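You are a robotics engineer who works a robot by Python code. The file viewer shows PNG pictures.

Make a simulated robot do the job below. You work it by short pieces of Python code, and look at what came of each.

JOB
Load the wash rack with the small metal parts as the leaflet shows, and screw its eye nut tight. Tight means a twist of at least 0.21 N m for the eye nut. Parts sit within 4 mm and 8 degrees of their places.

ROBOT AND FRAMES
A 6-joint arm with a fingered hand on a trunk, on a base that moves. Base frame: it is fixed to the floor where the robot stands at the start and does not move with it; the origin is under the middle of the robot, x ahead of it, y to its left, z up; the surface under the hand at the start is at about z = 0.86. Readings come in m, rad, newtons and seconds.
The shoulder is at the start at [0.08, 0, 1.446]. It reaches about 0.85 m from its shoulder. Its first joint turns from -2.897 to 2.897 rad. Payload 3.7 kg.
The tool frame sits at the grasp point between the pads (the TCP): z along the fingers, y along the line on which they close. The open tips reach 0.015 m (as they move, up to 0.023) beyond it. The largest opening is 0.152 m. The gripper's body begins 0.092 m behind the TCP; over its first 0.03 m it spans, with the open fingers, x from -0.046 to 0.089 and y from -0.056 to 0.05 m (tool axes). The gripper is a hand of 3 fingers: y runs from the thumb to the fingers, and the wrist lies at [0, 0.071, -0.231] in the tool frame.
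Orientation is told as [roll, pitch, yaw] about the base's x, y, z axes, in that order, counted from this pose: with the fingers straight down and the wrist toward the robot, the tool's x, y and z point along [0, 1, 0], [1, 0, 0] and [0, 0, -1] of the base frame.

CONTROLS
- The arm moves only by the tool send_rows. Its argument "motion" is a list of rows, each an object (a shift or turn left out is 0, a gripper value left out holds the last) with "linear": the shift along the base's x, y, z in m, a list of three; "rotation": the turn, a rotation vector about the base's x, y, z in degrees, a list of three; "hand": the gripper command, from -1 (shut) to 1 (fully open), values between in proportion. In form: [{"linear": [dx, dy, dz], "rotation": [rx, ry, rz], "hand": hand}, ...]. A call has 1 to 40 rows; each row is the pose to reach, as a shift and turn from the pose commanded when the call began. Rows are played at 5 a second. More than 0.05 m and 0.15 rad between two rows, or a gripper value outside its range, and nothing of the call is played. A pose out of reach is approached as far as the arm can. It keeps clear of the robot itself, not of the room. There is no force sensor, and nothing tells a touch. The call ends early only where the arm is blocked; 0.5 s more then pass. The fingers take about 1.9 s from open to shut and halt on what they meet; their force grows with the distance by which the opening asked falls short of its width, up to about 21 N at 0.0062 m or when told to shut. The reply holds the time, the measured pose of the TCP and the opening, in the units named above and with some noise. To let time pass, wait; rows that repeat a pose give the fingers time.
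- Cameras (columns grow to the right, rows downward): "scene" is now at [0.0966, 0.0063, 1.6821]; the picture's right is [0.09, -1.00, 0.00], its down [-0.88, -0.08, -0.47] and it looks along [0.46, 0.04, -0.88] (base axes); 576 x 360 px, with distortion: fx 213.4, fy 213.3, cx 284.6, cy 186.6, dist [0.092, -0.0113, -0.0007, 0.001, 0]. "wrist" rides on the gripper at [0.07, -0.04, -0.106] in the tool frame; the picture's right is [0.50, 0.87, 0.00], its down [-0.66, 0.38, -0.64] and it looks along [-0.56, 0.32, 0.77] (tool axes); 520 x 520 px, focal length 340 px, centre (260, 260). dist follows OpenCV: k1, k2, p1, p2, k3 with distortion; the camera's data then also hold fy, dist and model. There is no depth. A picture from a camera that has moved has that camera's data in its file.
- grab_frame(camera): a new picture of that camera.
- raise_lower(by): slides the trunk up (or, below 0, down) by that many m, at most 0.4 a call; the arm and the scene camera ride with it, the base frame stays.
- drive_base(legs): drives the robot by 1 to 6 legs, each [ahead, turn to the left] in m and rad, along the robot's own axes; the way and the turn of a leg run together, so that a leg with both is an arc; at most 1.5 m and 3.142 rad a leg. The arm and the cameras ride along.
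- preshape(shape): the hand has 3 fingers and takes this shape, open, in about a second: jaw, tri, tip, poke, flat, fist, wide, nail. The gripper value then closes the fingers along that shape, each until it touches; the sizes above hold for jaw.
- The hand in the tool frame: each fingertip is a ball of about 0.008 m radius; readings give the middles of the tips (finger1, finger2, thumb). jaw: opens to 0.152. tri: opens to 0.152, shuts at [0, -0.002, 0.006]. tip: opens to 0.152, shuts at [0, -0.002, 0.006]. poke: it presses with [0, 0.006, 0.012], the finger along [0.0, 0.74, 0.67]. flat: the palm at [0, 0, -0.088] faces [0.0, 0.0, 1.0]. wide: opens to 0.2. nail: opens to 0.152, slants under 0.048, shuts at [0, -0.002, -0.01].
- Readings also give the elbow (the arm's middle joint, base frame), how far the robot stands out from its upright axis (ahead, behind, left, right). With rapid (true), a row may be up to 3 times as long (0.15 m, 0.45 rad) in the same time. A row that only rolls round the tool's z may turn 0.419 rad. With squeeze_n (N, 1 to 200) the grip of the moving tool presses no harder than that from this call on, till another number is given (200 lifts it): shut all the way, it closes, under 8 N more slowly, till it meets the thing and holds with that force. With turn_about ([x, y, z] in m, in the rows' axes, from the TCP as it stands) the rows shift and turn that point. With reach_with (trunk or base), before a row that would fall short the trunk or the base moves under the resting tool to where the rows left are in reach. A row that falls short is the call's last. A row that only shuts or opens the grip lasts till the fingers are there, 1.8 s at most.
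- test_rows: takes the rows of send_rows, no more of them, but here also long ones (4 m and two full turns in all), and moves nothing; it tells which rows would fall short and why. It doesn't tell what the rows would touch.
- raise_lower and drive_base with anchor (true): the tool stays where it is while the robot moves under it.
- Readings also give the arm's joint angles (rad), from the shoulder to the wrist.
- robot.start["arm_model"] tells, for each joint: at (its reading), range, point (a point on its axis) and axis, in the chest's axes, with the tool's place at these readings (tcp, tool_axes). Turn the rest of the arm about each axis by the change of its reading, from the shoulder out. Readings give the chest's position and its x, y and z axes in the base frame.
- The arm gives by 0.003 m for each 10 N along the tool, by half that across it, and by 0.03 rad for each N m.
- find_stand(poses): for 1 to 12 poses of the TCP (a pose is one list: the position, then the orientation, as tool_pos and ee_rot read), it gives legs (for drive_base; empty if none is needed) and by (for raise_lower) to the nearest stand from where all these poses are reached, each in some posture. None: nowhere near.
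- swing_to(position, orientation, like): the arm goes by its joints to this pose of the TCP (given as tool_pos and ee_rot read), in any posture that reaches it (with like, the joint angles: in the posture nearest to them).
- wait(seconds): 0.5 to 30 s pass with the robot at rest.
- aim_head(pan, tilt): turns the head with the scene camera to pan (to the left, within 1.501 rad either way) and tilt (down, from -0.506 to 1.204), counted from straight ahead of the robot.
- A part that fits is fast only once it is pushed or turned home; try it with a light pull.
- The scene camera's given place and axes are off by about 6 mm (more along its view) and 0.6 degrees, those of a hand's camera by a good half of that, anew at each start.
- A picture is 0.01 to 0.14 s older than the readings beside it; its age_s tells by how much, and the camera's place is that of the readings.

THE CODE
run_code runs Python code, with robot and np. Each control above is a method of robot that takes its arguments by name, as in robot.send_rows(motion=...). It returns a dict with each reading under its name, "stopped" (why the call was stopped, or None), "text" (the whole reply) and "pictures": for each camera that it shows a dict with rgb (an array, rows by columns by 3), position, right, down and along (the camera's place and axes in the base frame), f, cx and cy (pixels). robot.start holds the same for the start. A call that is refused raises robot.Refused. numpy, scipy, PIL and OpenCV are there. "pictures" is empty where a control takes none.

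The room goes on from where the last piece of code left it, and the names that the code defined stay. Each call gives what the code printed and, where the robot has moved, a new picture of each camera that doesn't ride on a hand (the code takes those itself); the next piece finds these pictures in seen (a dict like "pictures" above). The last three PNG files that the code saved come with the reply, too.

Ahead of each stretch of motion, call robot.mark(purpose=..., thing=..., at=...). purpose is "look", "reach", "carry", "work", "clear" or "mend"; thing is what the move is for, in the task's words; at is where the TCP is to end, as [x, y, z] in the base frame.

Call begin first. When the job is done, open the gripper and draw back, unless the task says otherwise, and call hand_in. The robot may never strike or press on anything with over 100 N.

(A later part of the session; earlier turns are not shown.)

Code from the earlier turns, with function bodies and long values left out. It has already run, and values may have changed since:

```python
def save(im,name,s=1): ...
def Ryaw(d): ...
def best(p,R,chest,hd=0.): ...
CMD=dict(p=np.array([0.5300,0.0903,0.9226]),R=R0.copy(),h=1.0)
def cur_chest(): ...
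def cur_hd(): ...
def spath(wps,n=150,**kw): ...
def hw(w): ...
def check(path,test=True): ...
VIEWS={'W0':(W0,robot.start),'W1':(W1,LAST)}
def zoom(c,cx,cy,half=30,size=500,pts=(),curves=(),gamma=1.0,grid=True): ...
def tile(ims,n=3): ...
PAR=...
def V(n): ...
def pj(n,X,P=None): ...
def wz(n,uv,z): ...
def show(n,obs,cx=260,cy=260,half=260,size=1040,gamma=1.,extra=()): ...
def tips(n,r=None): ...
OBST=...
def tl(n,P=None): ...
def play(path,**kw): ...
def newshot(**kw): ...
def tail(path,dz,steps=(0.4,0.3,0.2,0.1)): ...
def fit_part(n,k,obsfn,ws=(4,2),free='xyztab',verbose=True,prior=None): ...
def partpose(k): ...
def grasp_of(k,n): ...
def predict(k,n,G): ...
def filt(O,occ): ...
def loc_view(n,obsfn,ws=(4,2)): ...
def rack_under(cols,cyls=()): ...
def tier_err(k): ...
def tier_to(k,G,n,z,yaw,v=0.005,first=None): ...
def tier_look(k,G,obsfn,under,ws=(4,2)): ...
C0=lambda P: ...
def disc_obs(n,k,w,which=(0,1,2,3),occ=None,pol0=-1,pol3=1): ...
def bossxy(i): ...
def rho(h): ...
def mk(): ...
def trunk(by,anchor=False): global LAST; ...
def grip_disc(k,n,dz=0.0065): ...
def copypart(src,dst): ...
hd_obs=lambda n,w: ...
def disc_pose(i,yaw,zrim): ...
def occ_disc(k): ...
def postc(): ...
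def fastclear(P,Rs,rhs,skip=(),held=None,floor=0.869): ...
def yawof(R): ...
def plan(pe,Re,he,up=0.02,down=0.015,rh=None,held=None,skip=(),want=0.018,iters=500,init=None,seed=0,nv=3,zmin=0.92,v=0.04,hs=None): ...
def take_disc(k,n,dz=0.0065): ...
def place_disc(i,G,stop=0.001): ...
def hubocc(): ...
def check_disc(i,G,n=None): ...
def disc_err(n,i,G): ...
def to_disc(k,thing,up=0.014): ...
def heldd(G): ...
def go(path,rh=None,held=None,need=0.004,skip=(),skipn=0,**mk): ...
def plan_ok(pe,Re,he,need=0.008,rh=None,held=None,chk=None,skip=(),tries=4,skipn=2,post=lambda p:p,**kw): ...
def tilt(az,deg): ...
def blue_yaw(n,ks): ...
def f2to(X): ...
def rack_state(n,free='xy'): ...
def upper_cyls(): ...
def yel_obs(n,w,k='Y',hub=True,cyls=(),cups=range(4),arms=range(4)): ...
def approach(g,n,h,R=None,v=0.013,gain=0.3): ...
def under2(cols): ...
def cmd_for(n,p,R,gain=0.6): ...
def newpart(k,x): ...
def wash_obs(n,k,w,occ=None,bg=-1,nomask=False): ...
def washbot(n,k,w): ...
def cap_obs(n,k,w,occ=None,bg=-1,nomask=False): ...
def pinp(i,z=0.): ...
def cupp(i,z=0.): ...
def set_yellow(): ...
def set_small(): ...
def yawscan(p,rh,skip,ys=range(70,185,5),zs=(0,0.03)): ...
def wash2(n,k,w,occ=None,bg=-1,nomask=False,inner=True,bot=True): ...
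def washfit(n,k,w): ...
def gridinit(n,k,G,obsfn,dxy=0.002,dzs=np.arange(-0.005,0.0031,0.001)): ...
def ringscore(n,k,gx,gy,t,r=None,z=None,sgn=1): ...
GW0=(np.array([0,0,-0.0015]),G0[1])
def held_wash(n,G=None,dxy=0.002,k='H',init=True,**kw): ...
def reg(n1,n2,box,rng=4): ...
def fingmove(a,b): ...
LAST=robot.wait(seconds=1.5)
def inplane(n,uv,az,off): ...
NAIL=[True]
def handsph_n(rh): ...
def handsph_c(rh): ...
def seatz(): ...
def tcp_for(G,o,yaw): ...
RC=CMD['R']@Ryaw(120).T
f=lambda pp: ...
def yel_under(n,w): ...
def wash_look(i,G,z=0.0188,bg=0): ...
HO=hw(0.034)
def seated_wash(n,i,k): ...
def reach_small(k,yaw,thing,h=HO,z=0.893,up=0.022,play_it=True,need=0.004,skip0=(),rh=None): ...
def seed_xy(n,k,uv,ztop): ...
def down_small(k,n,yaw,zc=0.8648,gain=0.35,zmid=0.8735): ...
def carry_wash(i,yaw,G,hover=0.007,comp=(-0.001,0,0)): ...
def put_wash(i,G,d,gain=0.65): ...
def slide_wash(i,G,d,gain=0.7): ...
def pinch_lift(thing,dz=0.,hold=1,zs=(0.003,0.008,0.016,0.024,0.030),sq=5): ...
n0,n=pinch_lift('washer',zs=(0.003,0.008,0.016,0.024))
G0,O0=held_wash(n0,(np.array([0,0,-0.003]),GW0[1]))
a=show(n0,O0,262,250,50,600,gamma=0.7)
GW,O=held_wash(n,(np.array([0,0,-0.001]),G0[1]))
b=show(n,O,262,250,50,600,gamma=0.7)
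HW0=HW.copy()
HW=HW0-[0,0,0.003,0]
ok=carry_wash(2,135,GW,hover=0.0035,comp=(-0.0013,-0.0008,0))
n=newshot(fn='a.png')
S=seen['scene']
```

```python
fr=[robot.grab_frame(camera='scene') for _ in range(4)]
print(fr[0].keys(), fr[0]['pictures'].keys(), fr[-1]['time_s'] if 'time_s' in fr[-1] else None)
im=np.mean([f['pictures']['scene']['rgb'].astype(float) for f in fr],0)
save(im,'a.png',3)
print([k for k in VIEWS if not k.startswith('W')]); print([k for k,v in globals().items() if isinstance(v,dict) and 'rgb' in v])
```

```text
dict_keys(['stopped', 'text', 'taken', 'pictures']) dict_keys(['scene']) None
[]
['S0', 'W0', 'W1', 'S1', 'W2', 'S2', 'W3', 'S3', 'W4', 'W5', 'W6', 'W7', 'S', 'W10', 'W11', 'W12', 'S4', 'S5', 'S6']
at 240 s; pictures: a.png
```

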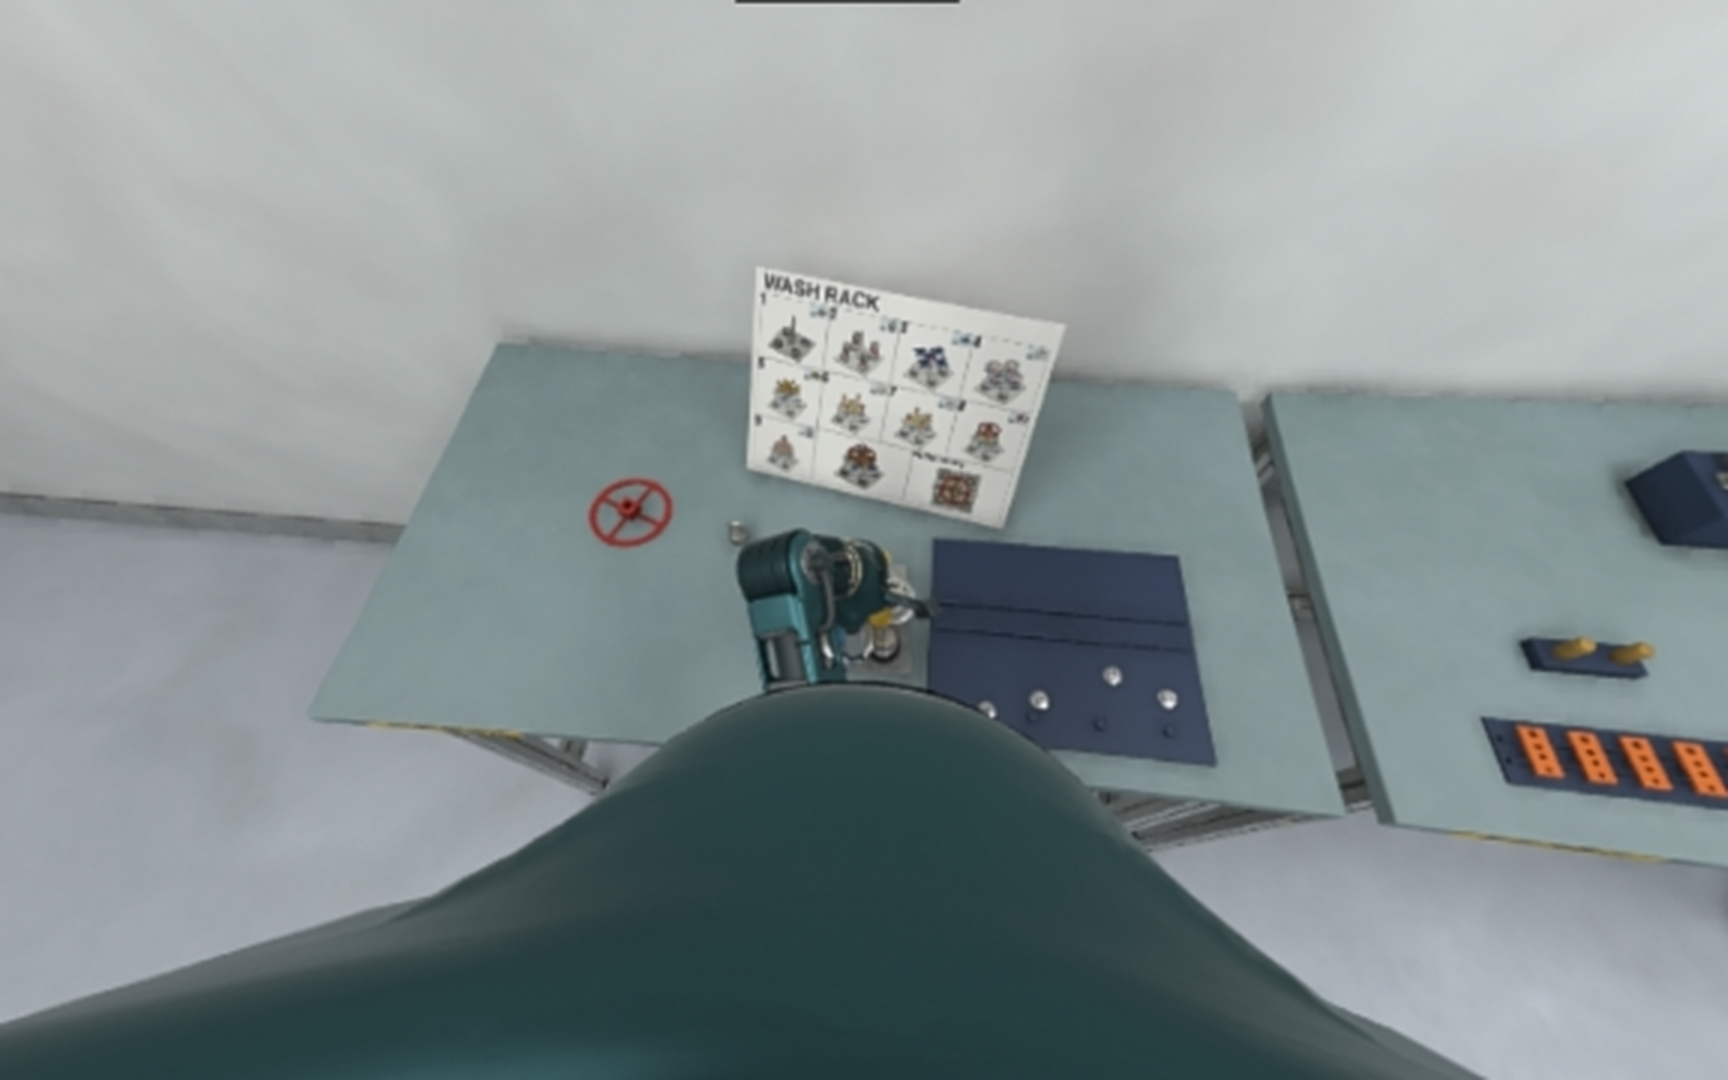

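```python
print(yawscan(np.array([0.37,-0.10,1.01]),0.025,(),ys=range(100,160,5),zs=(0,)))
pe=np.array([0.37,-0.10,1.005]); Re=RC@Ryaw(128)
path=plan_ok(pe,Re,HO,need=0.008,rh=0.025,up=0.02,down=0.002,v=0.04)
ok=go(path,0.025,None,need=0.004,skipn=2,purpose='mend',thing='dropped washer',at=pe.tolist())
n=newshot(fn='a.png')
```

```text
100:75/0.18 105:73/0.23 110:72/0.28 115:72/0.32 120:72/0.37 125:72/0.37 130:72/0.36 135:73/0.34 140:75/0.26 145:76/0.16 150:78/0.07
cost 0.268 via [[0.389, -0.015, 1.029, 133.791], [0.388, -0.027, 1.029, 133.092], [0.379, -0.065, 1.028, 133.441]]
score 29.7
rows 10 min margin 0.27 max dq 0.1
clear [20, 31, 38, 45, 52, 64, 72, 73, 72, 68] lag min 32.4
t=242.9 stop=None pos=[0.3717, -0.1009, 1.006] rot=[-0.2, -0.1, 127.9] w=0.0327 q=[0.182, -0.073, 0.0, 2.19, -0.44, -1.557, -2.534] chest=[-0.0003, -0.0001, 1.4732] err_mm [ 1.7 -0.9  1. ]
   fused [ 0.3714 -0.1012  1.0061] err [ 1.4 -1.2  1.1] rot [ 0.15 -0.14  0.09]
at 243 s; pictures: scene, a.png
```

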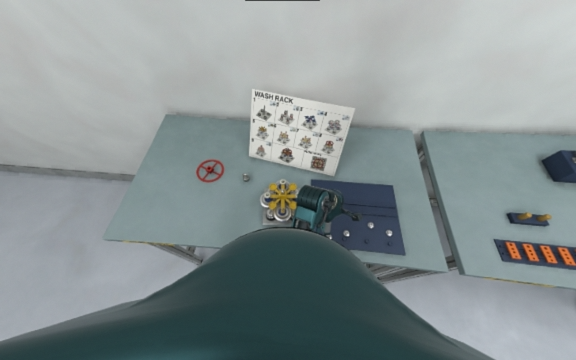

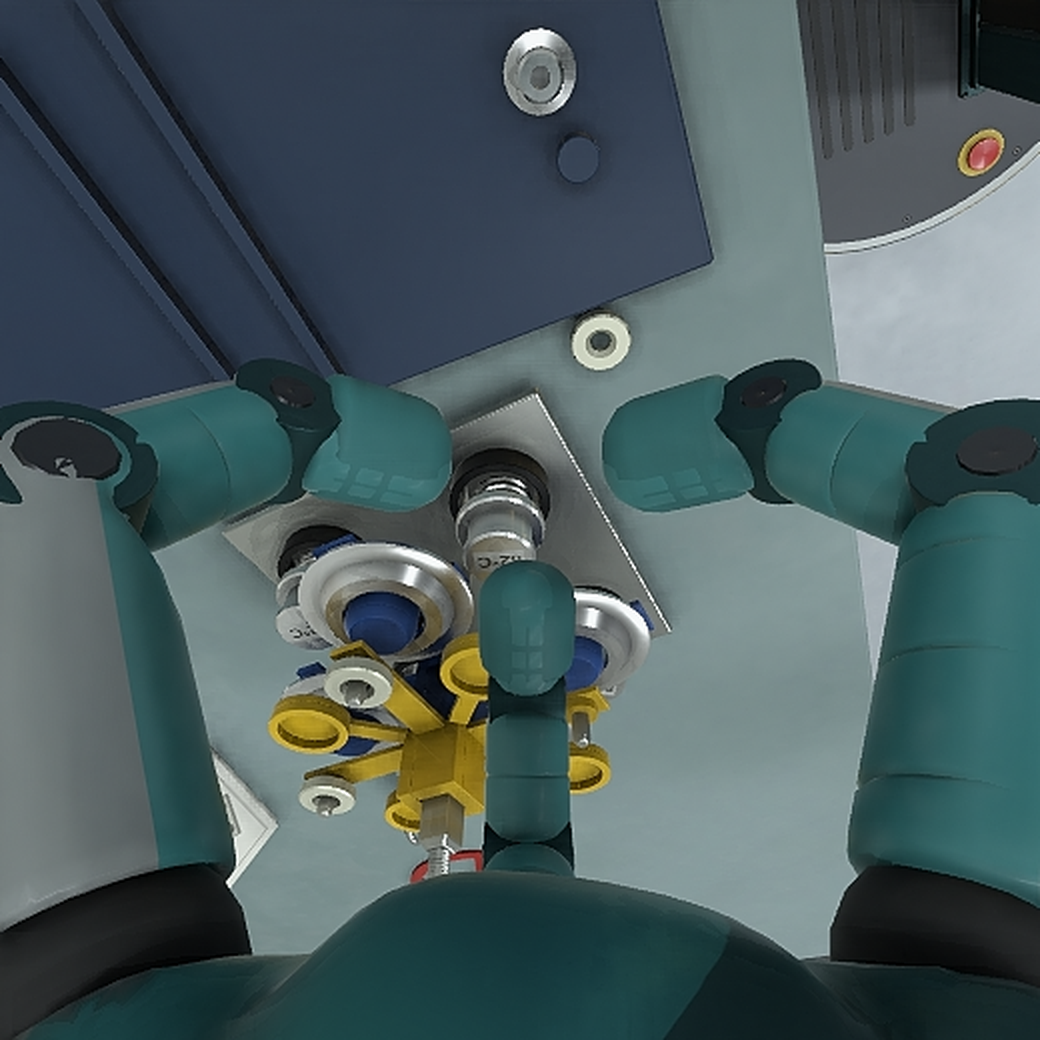

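```python
nD=n
newpart('A2',[0,0,0.861]); seed_xy(n,'A2',(300.7,171),0.8667)
O=fit_part(n,'A2',lambda n,w:wash2(n,'A2',w,nomask=True),ws=(3,2),free='xyzab')
O=fit_part(n,'A2',lambda n,w:wash2(n,'A2',w,nomask=True),ws=(2,),free='xyzab',prior={'A2z':(0.861,0.0005)})
t=np.linspace(0,1,60); edge=np.c_[0.309+t*0.17,np.full(60,-0.072),np.full(60,0.8683)]
print([wz(n,uv,0.8683).round(4) for uv in [(356.5,130.5),(300,153.5),(200,193)]], 'plate corner',wz(n,(268,196.5),0.8704))
save(tile([show(n,O,301,170,25,700,extra=[pj(n,edge)]),zoom(V(n),301,170,25,700,grid=False),zoom(V(n),301,170,80,700,grid=False),zoom(V('W73'),262,190,40,700,grid=False)],2),'b.png')
```

```text
n 72 med|r| 0.18 out 0.08 A2x=0.3570(0.3) A2y=-0.0535(2.1) A2z=0.8568(3.9) A2a=-0.0125(49.5) A2b=-0.0751(54.1)
n 74 med|r| 0.29 out 0.08 A2x=0.3567(0.2) A2y=-0.0558(0.3) A2z=0.8610(0.5) A2a=-0.0502(27.5) A2b=-0.0854(53.0)
[array([ 0.3089, -0.0712,  0.8683]), array([ 0.352 , -0.0702,  0.8683]), array([ 0.4382, -0.0692,  0.8683])] plate corner [ 0.3874 -0.0462  0.8704]
at 243 s; pictures: b.png
```

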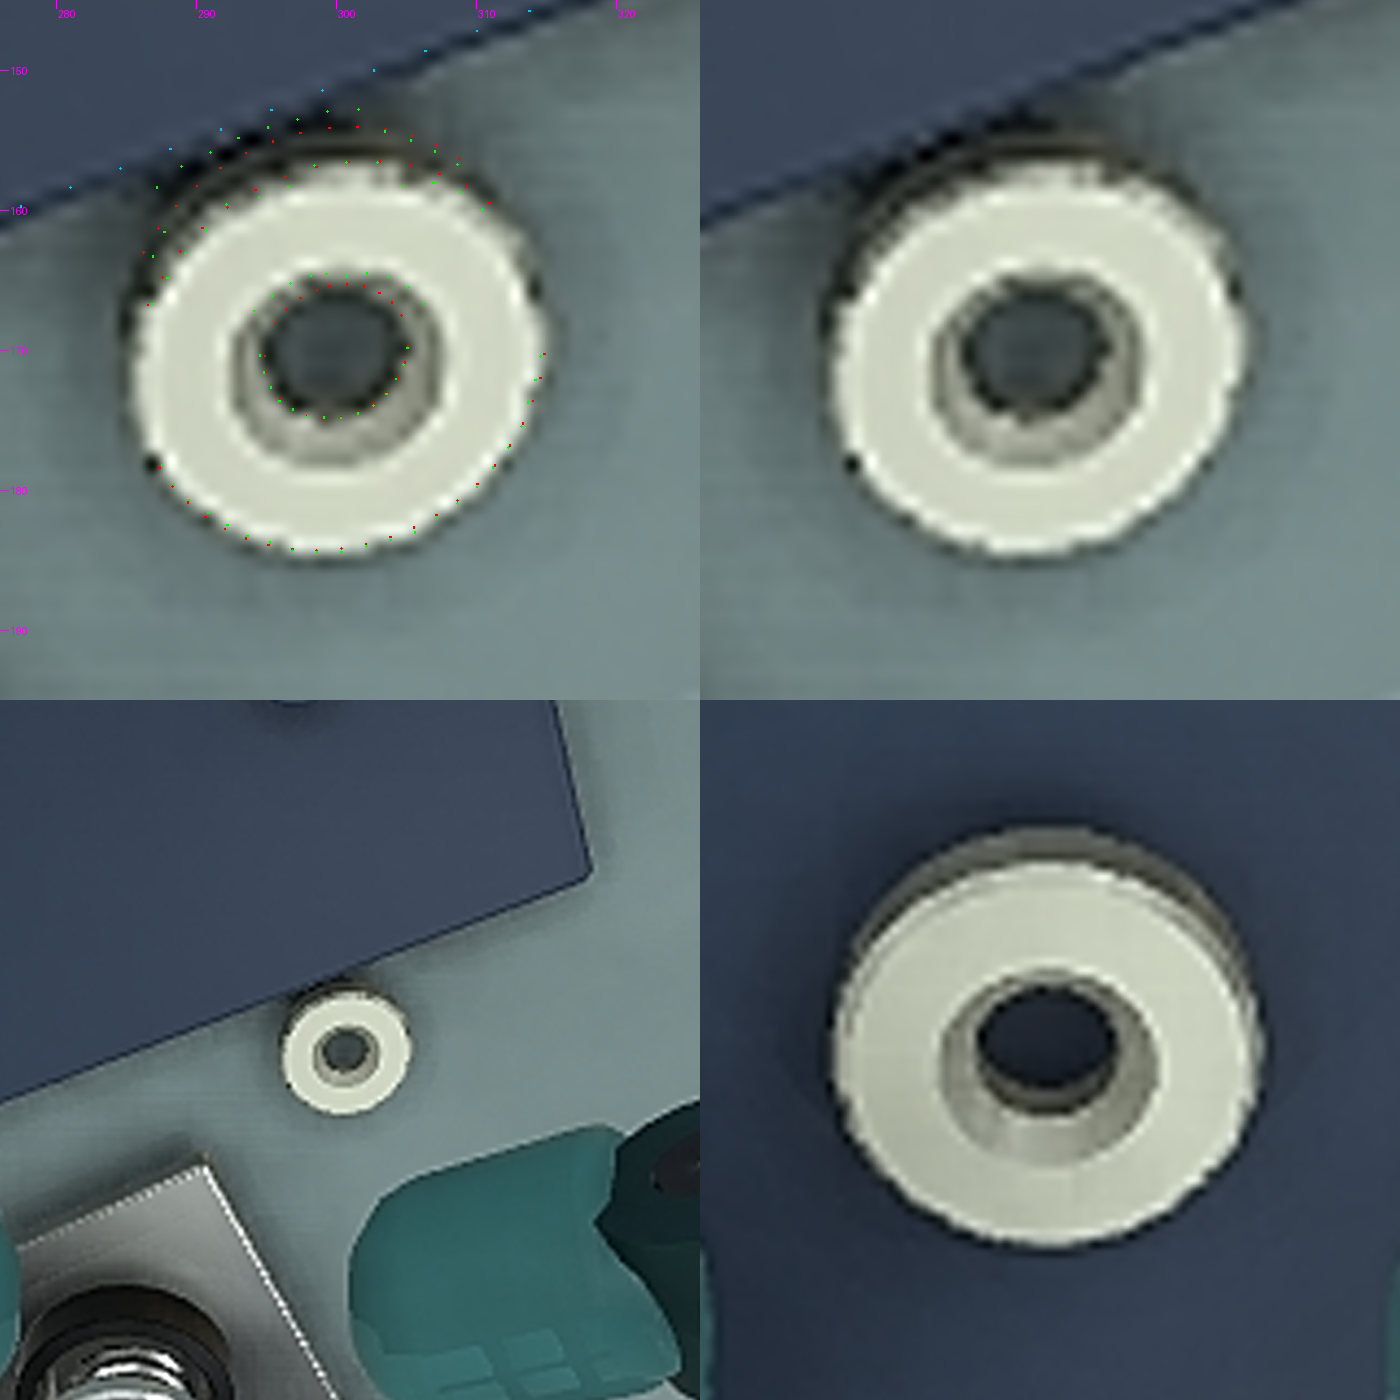

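```python
print('table edge',[wz(nD,uv,0.860).round(4) for uv in [(399,0),(415,135),(437,325)]])
print({k:round(v,4) for k,v in PAR.items() if k[0]=='r' or k[0]=='p'})
print(OBST['P2'],OBST['P3'],OBST['v0'],OBST['v1'],OBST['v2'],OBST['v3'])
BOX=[((0.309+0.135,-0.2575),0.0,(0.135,0.187),0.8683),((PAR['rx'],PAR['ry']),PAR['ra'],(0.0850,0.0850),0.8704)]
def boxclear(p,R,rh,S=None):
    S=handsph_c(rh) if S is None else S; X=p+S[:,:3]@R.T; d=1
    for c,a,hs,z in BOX:
        u=(X[:,:2]-c)@np.array([[np.cos(a),-np.sin(a)],[np.sin(a),np.cos(a)]]); q=np.c_[np.abs(u)-hs,X[:,2]-z]
        d=min(d,(np.linalg.norm(np.maximum(q,0),axis=1)+np.minimum(q.max(1),0)-S[:,3]).min())
    return d
c,a,hs,z=BOX[1]; print('plate corner model',np.array(c)+np.array([[np.cos(a),-np.sin(a)],[np.sin(a),np.cos(a)]])@[-hs[0],-hs[1]])
res=[]
for x in np.arange(0.305,0.361,0.005):
    for y in np.arange(-0.05,0.021,0.005):
        for yaw in range(90,176,5):
            p=np.array([x,y,0.8585]); R=Ryaw(yaw); cl=min(boxclear(p,R,0.025),min(fastclear([p+[0,0,dz] for dz in(0,0.03,0.06,0.09)],[R]*4,[0.025]*4)))
            if cl>0.005: res.append((np.hypot(x-0.3567,y+0.0558),x,y,yaw,cl))
res.sort()
for r in res[:25]:
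    q=[best(np.array([r[1],r[2],z]),Ryaw(r[3]),cur_chest(),cur_hd()) for z in (0.8585,0.95)]; print(np.round(r,3),[round(a[1],2) for a in q],round(q[0][0][6],2))
```

```text
table edge [array([ 0.2681, -0.1353,  0.86  ]), array([ 0.2676, -0.0474,  0.86  ]), array([0.2668, 0.1967, 0.86  ])]
{'rx': 0.4643, 'ry': 0.0457, 'ra': 0.0876, 'pz': 0.8704, 'ph': 0.0843, 'rh': 0.0116}
[(np.float64(0.4085167831085434), np.float64(0.04237613523873286), 0.035, 0.927, 0.93), (np.float64(0.4085167831085434), np.float64(0.04237613523873286), 0.026, 0.927, 0.936)] [(np.float64(0.4676181469331722), np.float64(-0.009945938064967817), 0.035, 0.927, 0.93), (np.float64(0.4676181469331722), np.float64(-0.009945938064967817), 0.026, 0.927, 0.936)] [(np.float64(0.5078494004197851), np.float64(0.09757066834947042), 0.0187, 0.8714080846556878, 0.8994080846556878), (np.float64(0.5078494004197851), np.float64(0.09757066834947042), 0.0143, 0.8914080846556878, 0.9174080846556878)] [(np.float64(0.41214893139057335), np.float64(0.08940881052696226), 0.0187, 0.8703646763959926, 0.8983646763959926), (np.float64(0.41214893139057335), np.float64(0.08940881052696226), 0.0143, 0.8903646763959926, 0.9163646763959926)] [(np.float64(0.420577439035623), np.float64(-0.006509763478149938), 0.0187, 0.8703646763959926, 0.8983646763959926), (np.float64(0.420577439035623), np.float64(-0.006509763478149938), 0.0143, 0.8903646763959926, 0.9163646763959926)] [(np.float64(0.5164960130407352), np.float64(0.001918744166899758), 0.0187, 0.8703646763959926, 0.8983646763959926), (np.float64(0.5164960130407352), np.float64(0.001918744166899758), 0.0143, 0.8903646763959926, 0.9163646763959926)]
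plate corner model [ 0.3871 -0.0465]
[  0.034   0.33   -0.035 155.      0.006] [np.float64(0.4), np.float64(0.28)] -2.6
[  0.037   0.33   -0.03  150.      0.007] [np.float64(0.56), np.float64(0.39)] -2.44
[  0.038   0.335  -0.025 140.      0.005] [np.float64(0.77), np.float64(0.42)] -2.19
[  0.038   0.325  -0.035 155.      0.006] [np.float64(0.4), np.float64(0.28)] -2.6
[  0.038   0.325  -0.035 160.      0.007] [np.float64(0.25), np.float64(0.16)] -2.75
[  0.041   0.33   -0.025 140.      0.005] [np.float64(0.75), np.float64(0.41)] -2.18
[  0.041   0.33   -0.025 145.      0.008] [np.float64(0.71), np.float64(0.4)] -2.29
[  0.041   0.33   -0.025 150.      0.005] [np.float64(0.59), np.float64(0.39)] -2.41
[  0.041   0.325  -0.03  150.      0.007] [np.float64(0.57), np.float64(0.38)] -2.44
[  0.041   0.325  -0.03  155.      0.009] [np.float64(0.43), np.float64(0.31)] -2.57
[  0.041   0.325  -0.03  160.      0.007] [np.float64(0.29), np.float64(0.19)] -2.72
[  0.041   0.325  -0.03  165.      0.005] [np.float64(0.13), np.float64(0.07)] -2.87
[  0.042   0.335  -0.02  135.      0.007] [np.float64(0.78), np.float64(0.43)] -2.07
[  0.042   0.335  -0.02  140.      0.006] [np.float64(0.77), np.float64(0.42)] -2.16
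[  0.042   0.32   -0.035 155.      0.006] [np.float64(0.4), np.float64(0.28)] -2.6
[  0.042   0.32   -0.035 160.      0.009] [np.float64(0.25), np.float64(0.16)] -2.75
[  0.042   0.32   -0.035 165.      0.008] [np.float64(0.09), np.float64(0.03)] -2.91
[  0.044   0.325  -0.025 140.      0.005] [np.float64(0.74), np.float64(0.39)] -2.18
[  0.044   0.325  -0.025 145.      0.008] [np.float64(0.72), np.float64(0.38)] -2.29
[  0.044   0.325  -0.025 150.      0.01 ] [np.float64(0.6), np.float64(0.38)] -2.41
[  0.044   0.325  -0.025 155.      0.008] [np.float64(0.46), np.float64(0.33)] -2.54
[  0.044   0.325  -0.025 160.      0.006] [np.float64(0.32), np.float64(0.22)] -2.68
[  0.045   0.315  -0.04  165.      0.008] [np.float64(0.04), np.float64(0.0)] -2.96
[  0.045   0.315  -0.04  170.      0.006] [np.float64(-0.13), np.float64(-0.13)] -3.13
[  0.045   0.33   -0.02  135.      0.007] [np.float64(0.77), np.float64(0.42)] -2.06
at 243 s; pictures: none, as the robot has not moved
```

```python
NAIL[0]=False
wpos=np.array([PAR['A2x'],PAR['A2y']]); OBST['A2']=[(*wpos,0.012,0.86,0.867)]
pe=np.array([wpos[0],wpos[1]+0.0088,0.897]); Re=RC@Ryaw(151)
print(yawscan(np.array([pe[0],pe[1],0.877]),0.027,('A2',),ys=range(140,165,5),zs=(0,0.1)), boxclear(np.array([pe[0],pe[1],0.877]),Re,0.027))
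hj=hw(0.038); h0=CMD['h']; CMD['h']=hj
path=plan_ok(pe+[0,0,0.006],Re,hj,need=0.008,rh=0.05,up=0.002,down=0.03,v=0.03,post=lambda p:tail(p,0.006,(0.6,0.4))); CMD['h']=h0
print(np.array([np.r_[p,yawof(R),h] for p,R,h in path]).round(3))
rh_t=[rho(max(hj,1-(i*0.2-0.25)/1.9*2)) for i in range(len(path))]
print((fastclear([p for p,R,h in path],[R for p,R,h in path],np.minimum(rh_t,0.084))*1e3).round(0), (fastclear([CMD['p']]*3,[CMD['R']]*3,[0.03,0.06,0.084])*1e3).round(0))
```

```text
140:7/0.38 145:11/0.37 150:14/0.30 155:18/0.19 160:22/0.09 0.000875399973904548
cost 0.304 via [[0.367, -0.091, 1.016, 130.528], [0.361, -0.059, 0.988, 139.657], [0.361, -0.054, 0.961, 145.603]]
score 3.9
[[  0.369  -0.098   1.012 128.503  -0.5  ]
 [  0.366  -0.089   1.015 131.259  -0.5  ]
 [  0.364  -0.074   1.006 134.908  -0.5  ]
 [  0.362  -0.06    0.991 139.037  -0.5  ]
 [  0.361  -0.055   0.972 143.412  -0.5  ]
 [  0.359  -0.05    0.949 148.578  -0.5  ]
 [  0.357  -0.047   0.928 150.8    -0.5  ]
 [  0.357  -0.047   0.91  150.8    -0.5  ]
 [  0.357  -0.047   0.903 150.8    -0.5  ]
 [  0.357  -0.047   0.899 150.8    -0.5  ]
 [  0.357  -0.047   0.897 150.8    -0.5  ]]
[37. 40. 37. 33. 32. 21. 19. 17. 18. 18. 18.] [70. 46. 31.]
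at 243 s; pictures: none, as the robot has not moved
```

```python
robot.mark(purpose='mend',thing='dropped washer',at=[pe[0],pe[1],0.877])
LAST=robot.preshape(shape='jaw'); CMD['h']=hj
path=tail(spath([(np.array([0.362,-0.068,0.985]),RC@Ryaw(139),hj),(np.array([pe[0],pe[1]-0.003,0.94]),RC@Ryaw(149),hj),(pe+[0,0,0.006],Re,hj)],v=0.02),0.006,(0.6,0.4))
rh_t=np.minimum([rho(max(hj,1-(i*0.2-0.4)/1.9*2)) for i in range(len(path))],0.084)
cl=fastclear([p for p,R,h in path],[R for p,R,h in path],rh_t); print((cl*1e3).round(0),check(path,False))
if cl.min()>0.01: play(path,squeeze_n=3)
n=newshot(fn='a.png'); print(LAST['fingertips'])
```

```text
rows 10 min margin 0.36 max dq 0.09
[29. 26. 21. 24. 15. 14. 13. 14. 15. 17.] 0.35702953088870704
t=246.3 stop=None pos=[0.3585, -0.0465, 0.8975] rot=[0.1, -0.2, 150.9] w=0.0367 q=[0.058, -0.239, 0.0, 1.923, -0.325, -1.065, -2.625] chest=[-0.0003, -0.0001, 1.4732] err_mm [1.8 0.5 0.5]
   fused [ 0.3574 -0.0468  0.8976] err [0.7 0.2 0.6] rot [0.06 0.24 0.04]
[[0.023, 0.0123, 0.0057], [-0.0229, 0.0129, 0.0062], [-0.0002, -0.0283, 0.0054]]
at 246 s; pictures: scene, a.png
```

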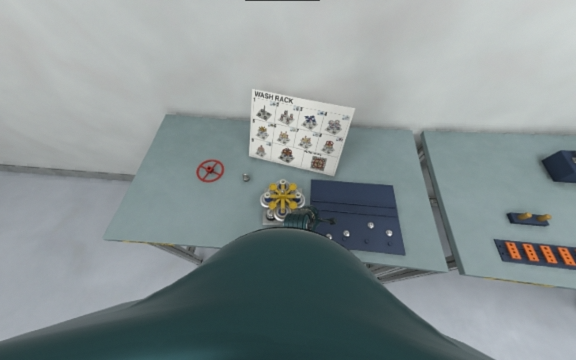

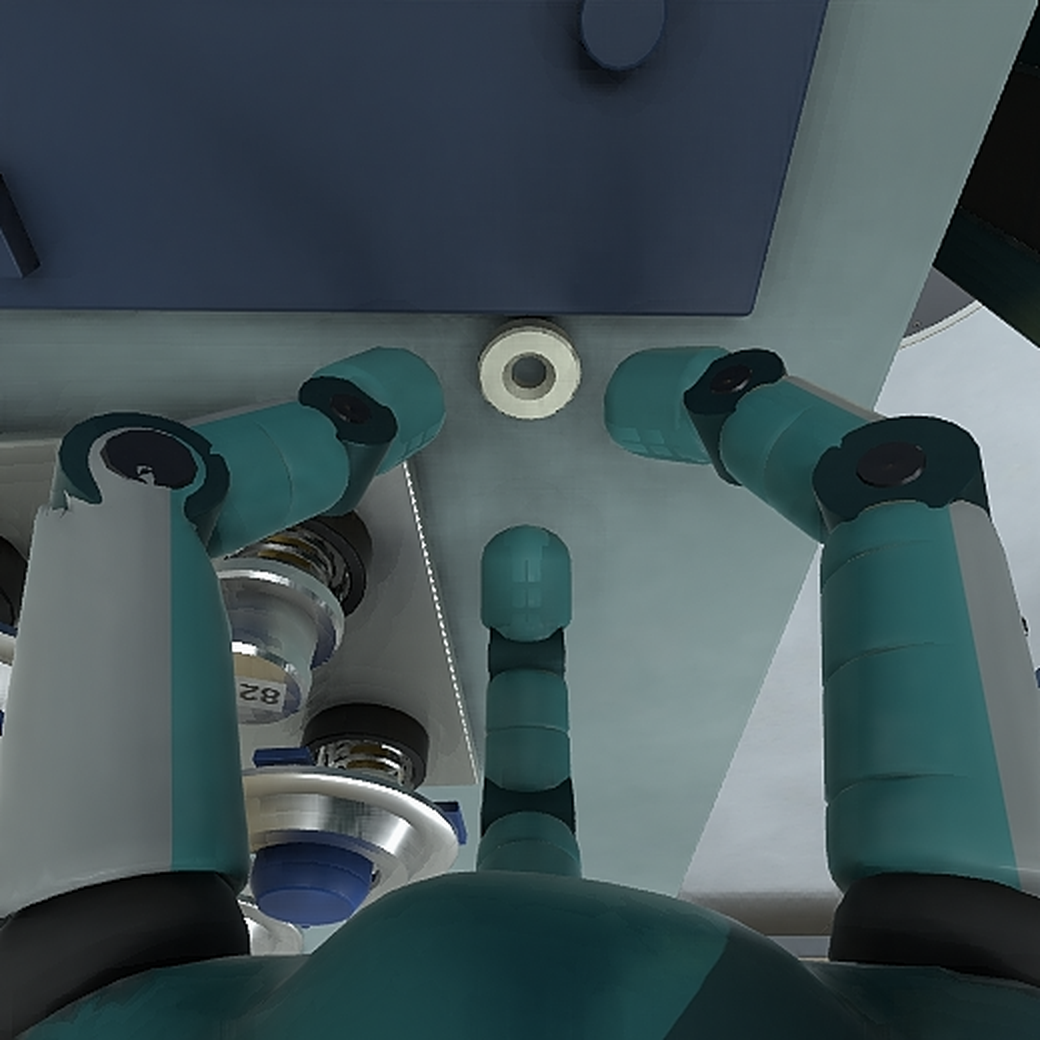

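```python
PAR['A2a']=PAR['A2b']=0.; PAR['A2z']=0.861; seed_xy(n,'A2',(265,186.5),0.8667)
O=fit_part(n,'A2',lambda n,w:wash2(n,'A2',w,nomask=True,bot=False),ws=(3,2),free='xyz')
O=fit_part(n,'A2',lambda n,w:wash2(n,'A2',w,nomask=True,bot=False),ws=(2,),free='xyz',prior={'A2z':(0.861,0.0005)})
print([wz(n,uv,0.8683).round(4) for uv in [(10,154.5),(200,156),(330,157.3),(375,158)]])
save(tile([show(n,O,265,183,35,700),zoom(V(n),265,183,35,700,grid=False)],2),'b.png')
```

```text
n 57 med|r| 0.18 out 0.09 A2x=0.3566(0.1) A2y=-0.0544(0.4) A2z=0.8602(0.8)
n 54 med|r| 0.19 out 0.07 A2x=0.3566(0.1) A2y=-0.0547(0.2) A2z=0.8608(0.4)
[array([ 0.4646, -0.0704,  0.8683]), array([ 0.3843, -0.0705,  0.8683]), array([ 0.3287, -0.0704,  0.8683]), array([ 0.3092, -0.0702,  0.8683])]
at 246 s; pictures: b.png
```

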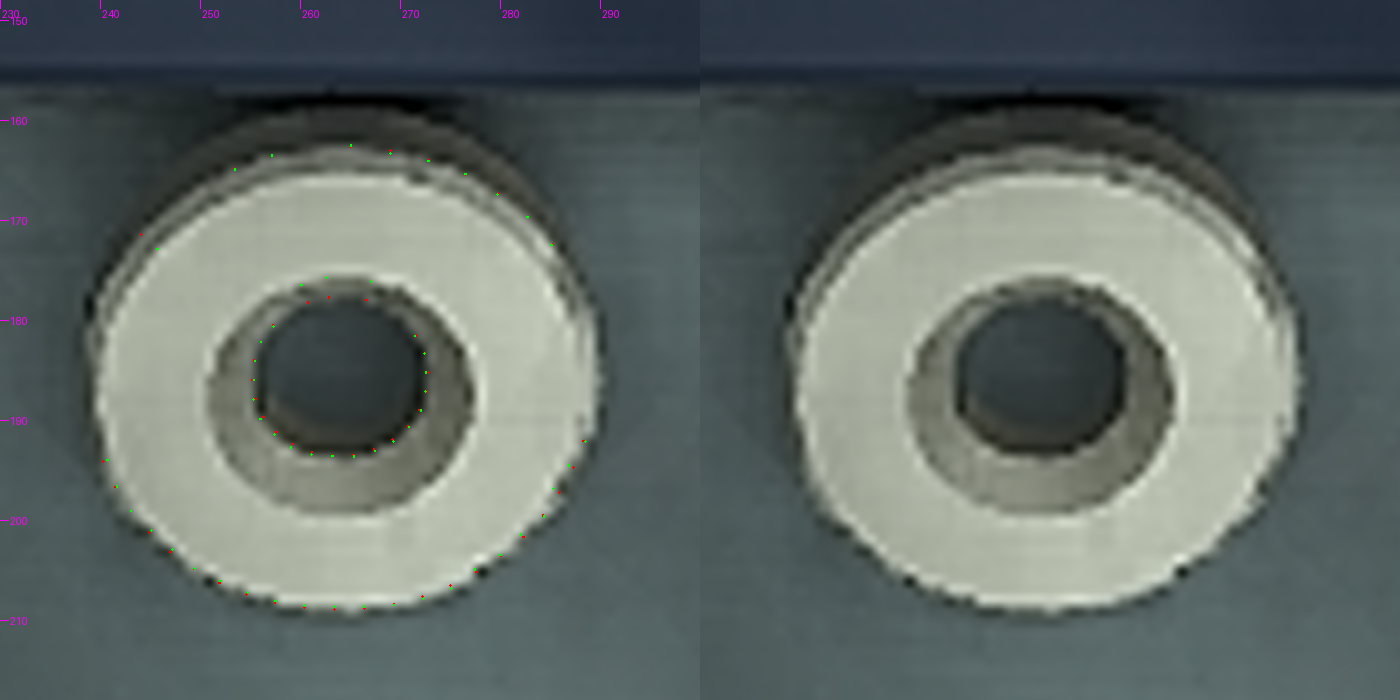

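```python
g=np.array([0.3566,-0.0466,0.8815]); e=tl(n)[0]-V(n)['cmd']['p']; e[2]=0
path=tail(spath([(g-0.7*e-[0.0004,0,0],CMD['R'],CMD['h'])],v=0.01),0.005)
play(path); n=newshot(); print(LAST['fingertips'])
copypart('A2','H'); O=fit_part(n,'H',lambda n,w:wash2(n,'H',w,bot=False),ws=(4,2),free='xyz',prior={'Hz':(0.8605,0.0007)}); print('tips rel washer',((tips(n)-partpose('H')[0])*1e3).round(1))
save(show(n,O,262,230,90,800,gamma=0.7),'b.png')
```

```text
t=248.0 stop=None pos=[0.3574, -0.0472, 0.875] rot=[-0.1, -0.2, 150.9] w=0.0365 q=[0.059, -0.236, 0.0, 1.838, -0.34, -0.988, -2.594] chest=[-0.0008, -0.0001, 1.4733] err_mm [ 1.7 -0.5 -1.5]
   fused [ 0.3568 -0.0471  0.8757] err [ 1.1 -0.4 -0.8] rot [0.1  0.19 0.05]
[[0.023, 0.0123, 0.0057], [-0.0236, 0.0128, 0.0061], [-0.0007, -0.0271, 0.0057]]
n 56 med|r| 0.15 out 0.04 Hx=0.3563(0.1) Hy=-0.0550(0.3) Hz=0.8600(0.5)
tips rel washer [[-21.5  -6.2  10. ]
 [  0.8  34.7   9.6]
 [ 24.5  -4.7   9.8]]
at 248 s; pictures: scene, b.png
```

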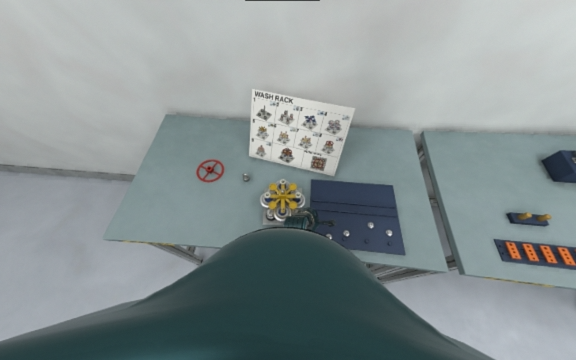

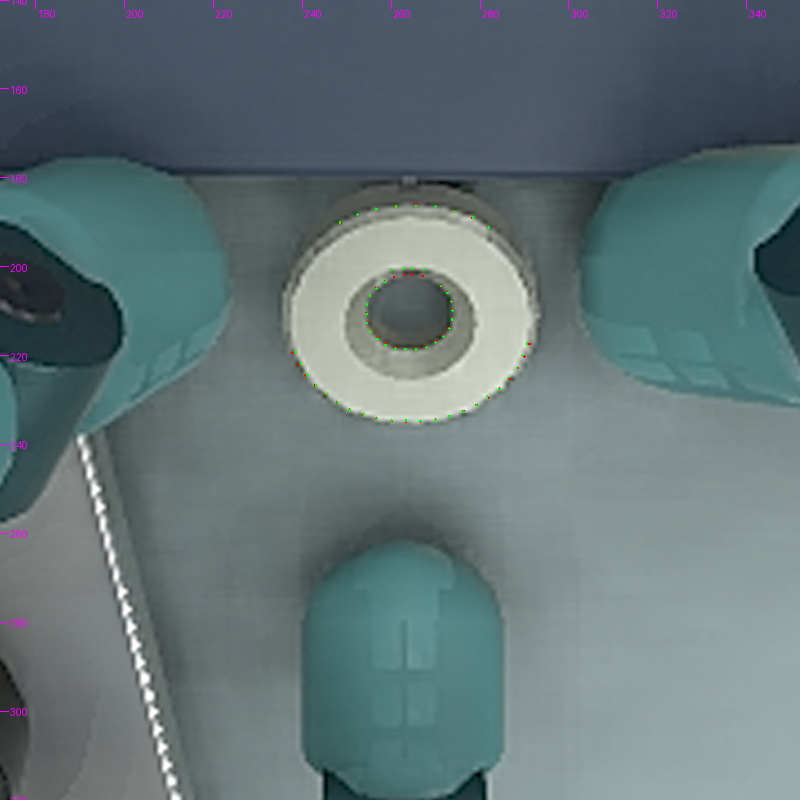

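```python
hc=hw(0.0215); p=CMD['p'].copy(); R=CMD['R']
play([(p,R,hc)]*2,squeeze_n=3); n=newshot(); print(LAST['fingertips'])
def wash_near(n,z=0.8603,dxy=0.006):
    Gx=grasp_of('H',n); print('init',np.round(gridinit(n,'H',Gx,ringscore,dxy,dzs=[0]),4))
    O=fit_part(n,'H',lambda n,w:wash2(n,'H',w,bot=False),ws=(3,2),free='xyzab',prior={'Hz':(z,0.0007),'Ha':(0,.05),'Hb':(0,.05)}); print('tips rel washer',((tips(n)-partpose('H')[0])*1e3).round(1)); return O
O=wash_near(n); save(show(n,O,262,230,90,800,gamma=0.7),'b.png')
```

```text
t=248.9 stop=None pos=[0.3579, -0.0473, 0.8746] rot=[0.1, -0.2, 150.9] w=0.0257 q=[0.058, -0.236, 0.0, 1.838, -0.344, -0.986, -2.592] chest=[-0.0003, -0.0002, 1.4732] err_mm [ 2.2 -0.6 -1.9]
   fused [ 0.3573 -0.0473  0.8754] err [ 1.6 -0.6 -1.1] rot [-0.01  0.16  0.05]
[[0.0171, 0.01, 0.0059], [-0.0146, 0.0086, 0.0048], [-0.0004, -0.0202, 0.0058]]
init [17.5976  0.001   0.001   0.    ]
n 53 med|r| 0.11 out 0.11 Hx=0.3575(0.1) Hy=-0.0538(0.5) Hz=0.8602(0.6) Ha=0.0040(15.0) Hb=0.0039(20.0)
tips rel washer [[-17.3  -3.6   9.3]
 [ -0.6  23.4  10.3]
 [ 17.6  -3.    9.3]]
at 249 s; pictures: scene, b.png
```

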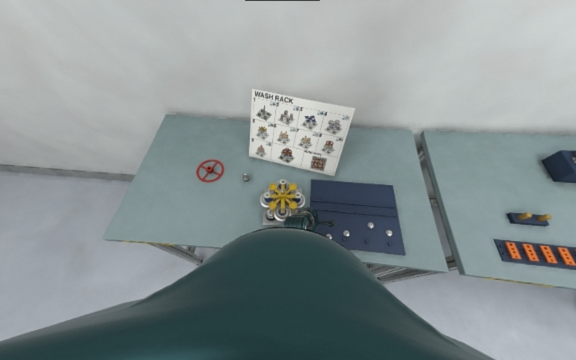

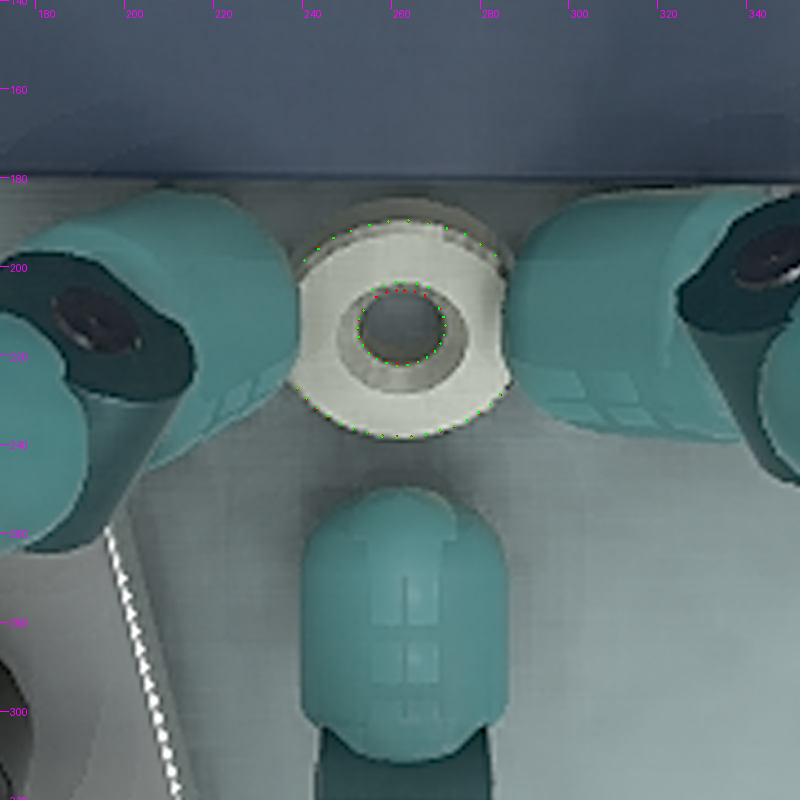

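```python
OBST.pop('A2',None)
tgt=CMD['p']+[-0.0345,0.032,0.0009]
path=spath([(CMD['p']+[-0.005,0.008,0.0007],R,hc),(tgt,R,hc)],v=0.008)
ok=go(path,0.019,None,need=0.004,purpose='mend',thing='dropped washer',at=tgt.tolist())
nb=n; n=newshot(); print(LAST['fingertips']); predict('H',n,grasp_of('H',nb))
O=wash_near(n); save(show(n,O,262,230,130,800,gamma=0.7),'b.png')
```

```text
rows 7 min margin 0.44 max dq 0.03
clear [18, 18, 20, 23, 28, 33, 38] lag min 18.3
t=250.8 stop=None pos=[0.3228, -0.0147, 0.8778] rot=[0.1, -0.2, 150.9] w=0.0222 q=[-0.11, -0.337, 0.0, 1.923, -0.449, -1.037, -2.403] chest=[-0.0006, -0.0002, 1.4732] err_mm [1.6 0.  0.4]
   fused [ 0.3223 -0.0153  0.8781] err [ 1.1 -0.5  0.7] rot [0.02 0.17 0.06]
[[0.0144, 0.0076, 0.0049], [-0.0146, 0.0084, 0.0055], [0.0003, -0.0168, 0.0055]]
init [14.2295  0.0015 -0.0005  0.    ]
n 47 med|r| 0.1 out 0.13 Hx=0.3243(0.1) Hy=-0.0206(0.5) Hz=0.8603(0.7) Ha=0.0079(15.2) Hb=-0.0022(24.0)
tips rel washer [[-15.6  -3.5  13. ]
 [ -2.2  22.2  12.3]
 [ 12.5  -3.1  12.3]]
at 251 s; pictures: scene, b.png
```

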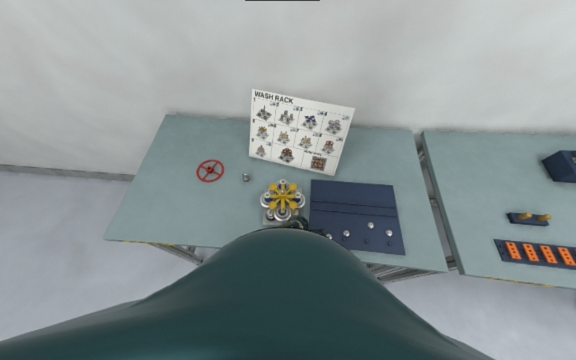

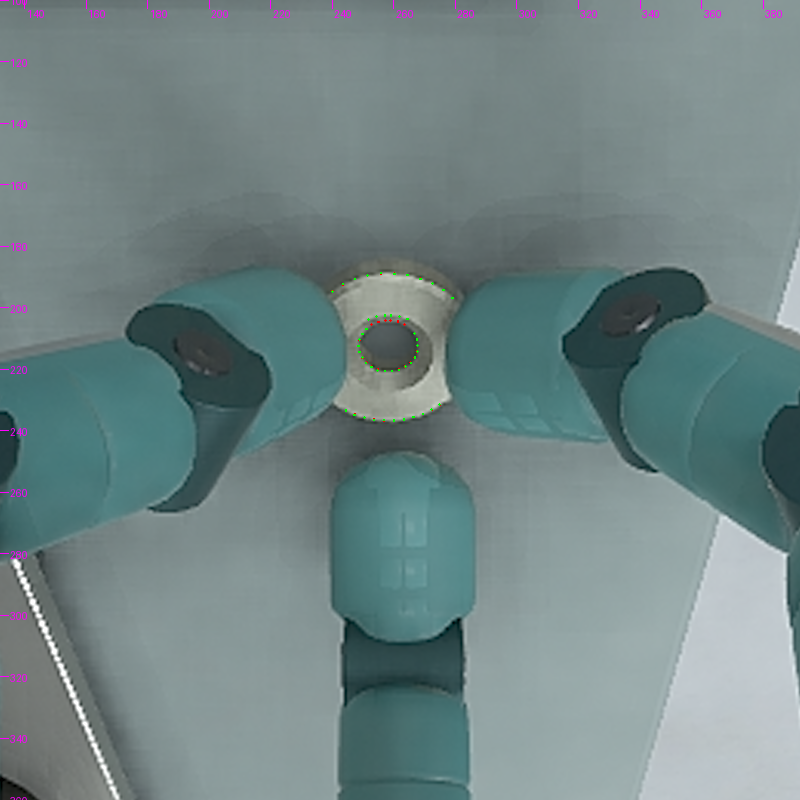

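```python
copypart('H','A2'); PAR['A2a']=PAR['A2b']=0.; PAR['A2z']=0.8603
pe=np.array([PAR['A2x']-0.001,PAR['A2y'],0.899]); Re=RC@Ryaw(148)
print((fastclear([pe]*3,[Re]*3,[0.03,0.06,0.084])*1e3).round(0),[round(boxclear(pe,Re,r)*1e3) for r in(0.03,0.06,0.084)])
robot.mark(purpose='mend',thing='dropped washer',at=pe.tolist())
p=CMD['p'].copy(); R=CMD['R']; h2=hw(0.04)
play([(p+[0,0,0.001],R,h2),(p+[0,0,0.004],R,h2),(p+[0,0,0.011],R,h2),((p+pe)/2+[0,0,0.0075],RC@Ryaw(149.5),h2),(pe,Re,h2)],squeeze_n=20)
LAST=robot.preshape(shape='nail'); CMD['h']=1.0; NAIL[0]=True
play([(CMD['p'],CMD['R'],HO)])
n=newshot(fn='a.png'); print(LAST['fingertips'],LAST['shape'])
O=fit_part(n,'A2',lambda n,w:wash2(n,'A2',w,bot=False,nomask=True),ws=(5,3,2),free='xyz',prior={'A2z':(0.8603,0.0005)})
print(yawscan(np.array([PAR['A2x'],PAR['A2y'],0.8585]),0.025,(),ys=range(135,165,3),zs=(0,0.1)),[round(boxclear(np.array([PAR['A2x'],PAR['A2y'],0.8585]),Ryaw(y),0.025)*1e3) for y in range(135,165,3)])
```

```text
[34. 33. 35.] [33, 18, 17]
t=252.2 stop=None pos=[0.3264, -0.0217, 0.8982] rot=[-0.1, -0.2, 148.1] w=0.0402 q=[-0.087, -0.33, 0.0, 1.993, -0.443, -1.117, -2.412] chest=[-0.0002, -0.0001, 1.4732] err_mm [ 3.1 -1.1 -0.8]
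   fused [ 0.3254 -0.0211  0.8985] err [ 2.1 -0.5 -0.5] rot [0.15 0.14 0.2 ]
t=255.9 stop=None pos=[0.3263, -0.0216, 0.8984] rot=[0.0, -0.2, 148.1] w=0.034 q=[-0.087, -0.328, 0.0, 1.993, -0.443, -1.119, -2.412] chest=[-0.0003, -0.0001, 1.4732] err_mm [ 3.  -1.  -0.6]
   fused [ 0.3255 -0.021   0.8987] err [ 2.2 -0.4 -0.3] rot [0.11 0.16 0.21]
[[0.0218, 0.0129, -0.0099], [-0.0207, 0.0123, -0.0097], [0.0001, -0.0254, -0.01]] nail
n 62 med|r| 0.17 out 0.08 A2x=0.3244(0.1) A2y=-0.0199(0.3) A2z=0.8606(0.4)
135:19/0.38 138:22/0.37 141:25/0.36 144:28/0.36 147:31/0.35 150:30/0.35 153:27/0.34 156:23/0.33 159:20/0.26 162:17/0.19 [7, 9, 10, 12, 11, 10, 9, 8, 7, 6]
at 256 s; pictures: scene, a.png
```

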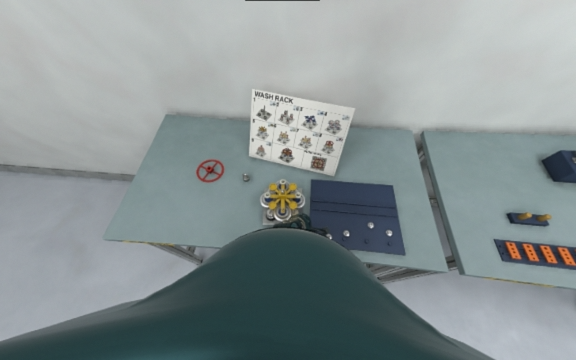

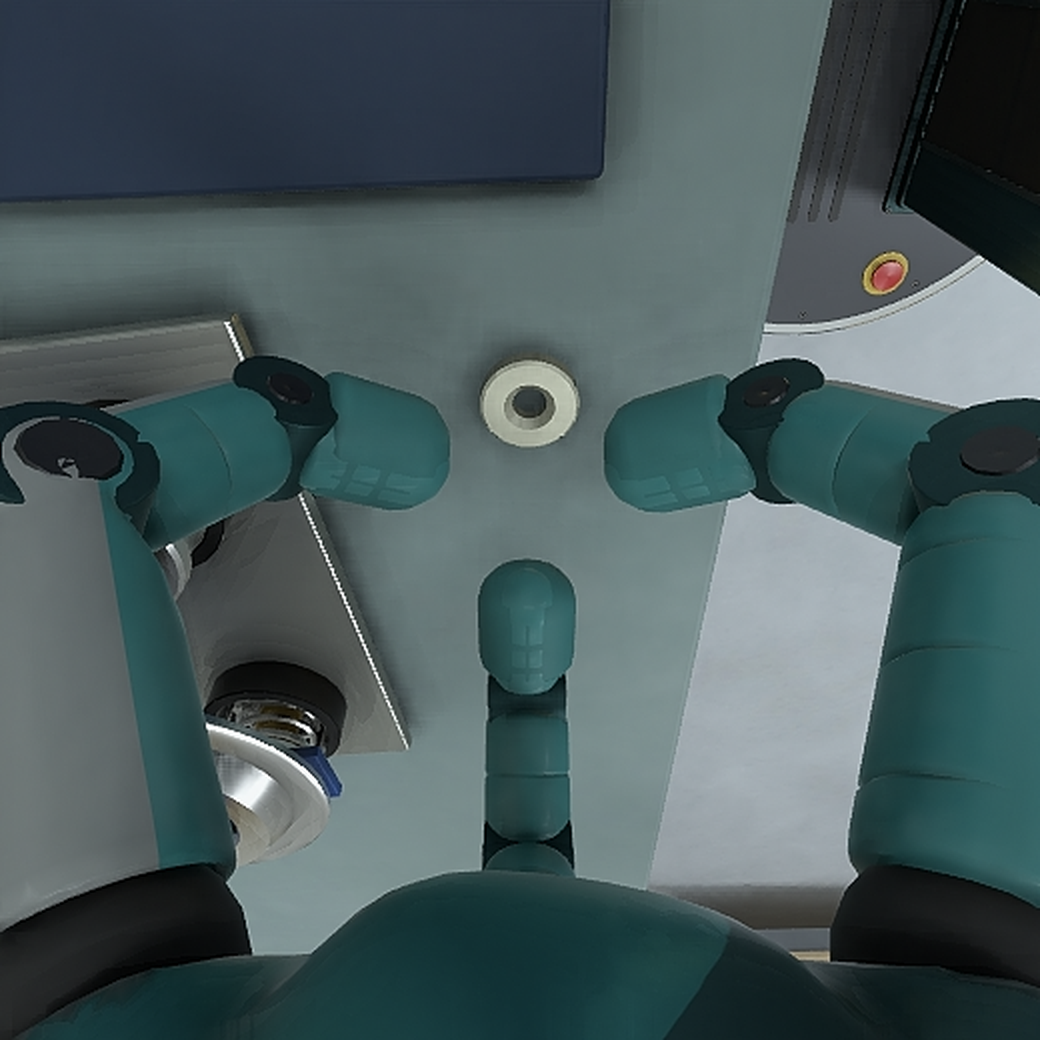

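```python
path=down_small('A2',n,146,zc=0.8558,zmid=0.865,gain=0.4)
ok=go(path,0.025,None,need=0.004,purpose='reach',thing='washer',at=[PAR['A2x'],PAR['A2y'],0.858])
n=newshot(); copypart('A2','H'); O=fit_part(n,'H',lambda n,w:wash2(n,'H',w,bot=False),ws=(4,2),free='xyz',prior={'Hz':(0.8604,0.0007)}); print(LAST['fingertips'],'centre off',((tips(n).mean(0)-partpose('H')[0])*1e3).round(1))
save(show(n,O,262,240,110,800,gamma=0.7),'b.png')
```

```text
rows 8 min margin 0.59 max dq 0.04
clear [33, 32, 31, 31, 31, 31, 31, 30] lag min 30.3
t=258.0 stop=None pos=[0.3256, -0.0195, 0.8577] rot=[-0.1, 0.1, 146.0] w=0.0351 q=[-0.105, -0.314, 0.0, 1.827, -0.511, -1.004, -2.278] chest=[-0.0012, -0.0011, 1.4723] err_mm [2.7 0.3 1.9]
   fused [ 0.3245 -0.0203  0.8575] err [ 1.6 -0.5  1.7] rot [ 0.06 -0.11  0.24]
n 61 med|r| 0.16 out 0.02 Hx=0.3240(0.1) Hy=-0.0208(0.3) Hz=0.8605(0.4)
[[0.022, 0.0126, -0.0111], [-0.021, 0.0132, -0.0108], [-0.0001, -0.0239, -0.0101]] centre off [-0.1  0.6  7.7]
at 258 s; pictures: scene, b.png
```

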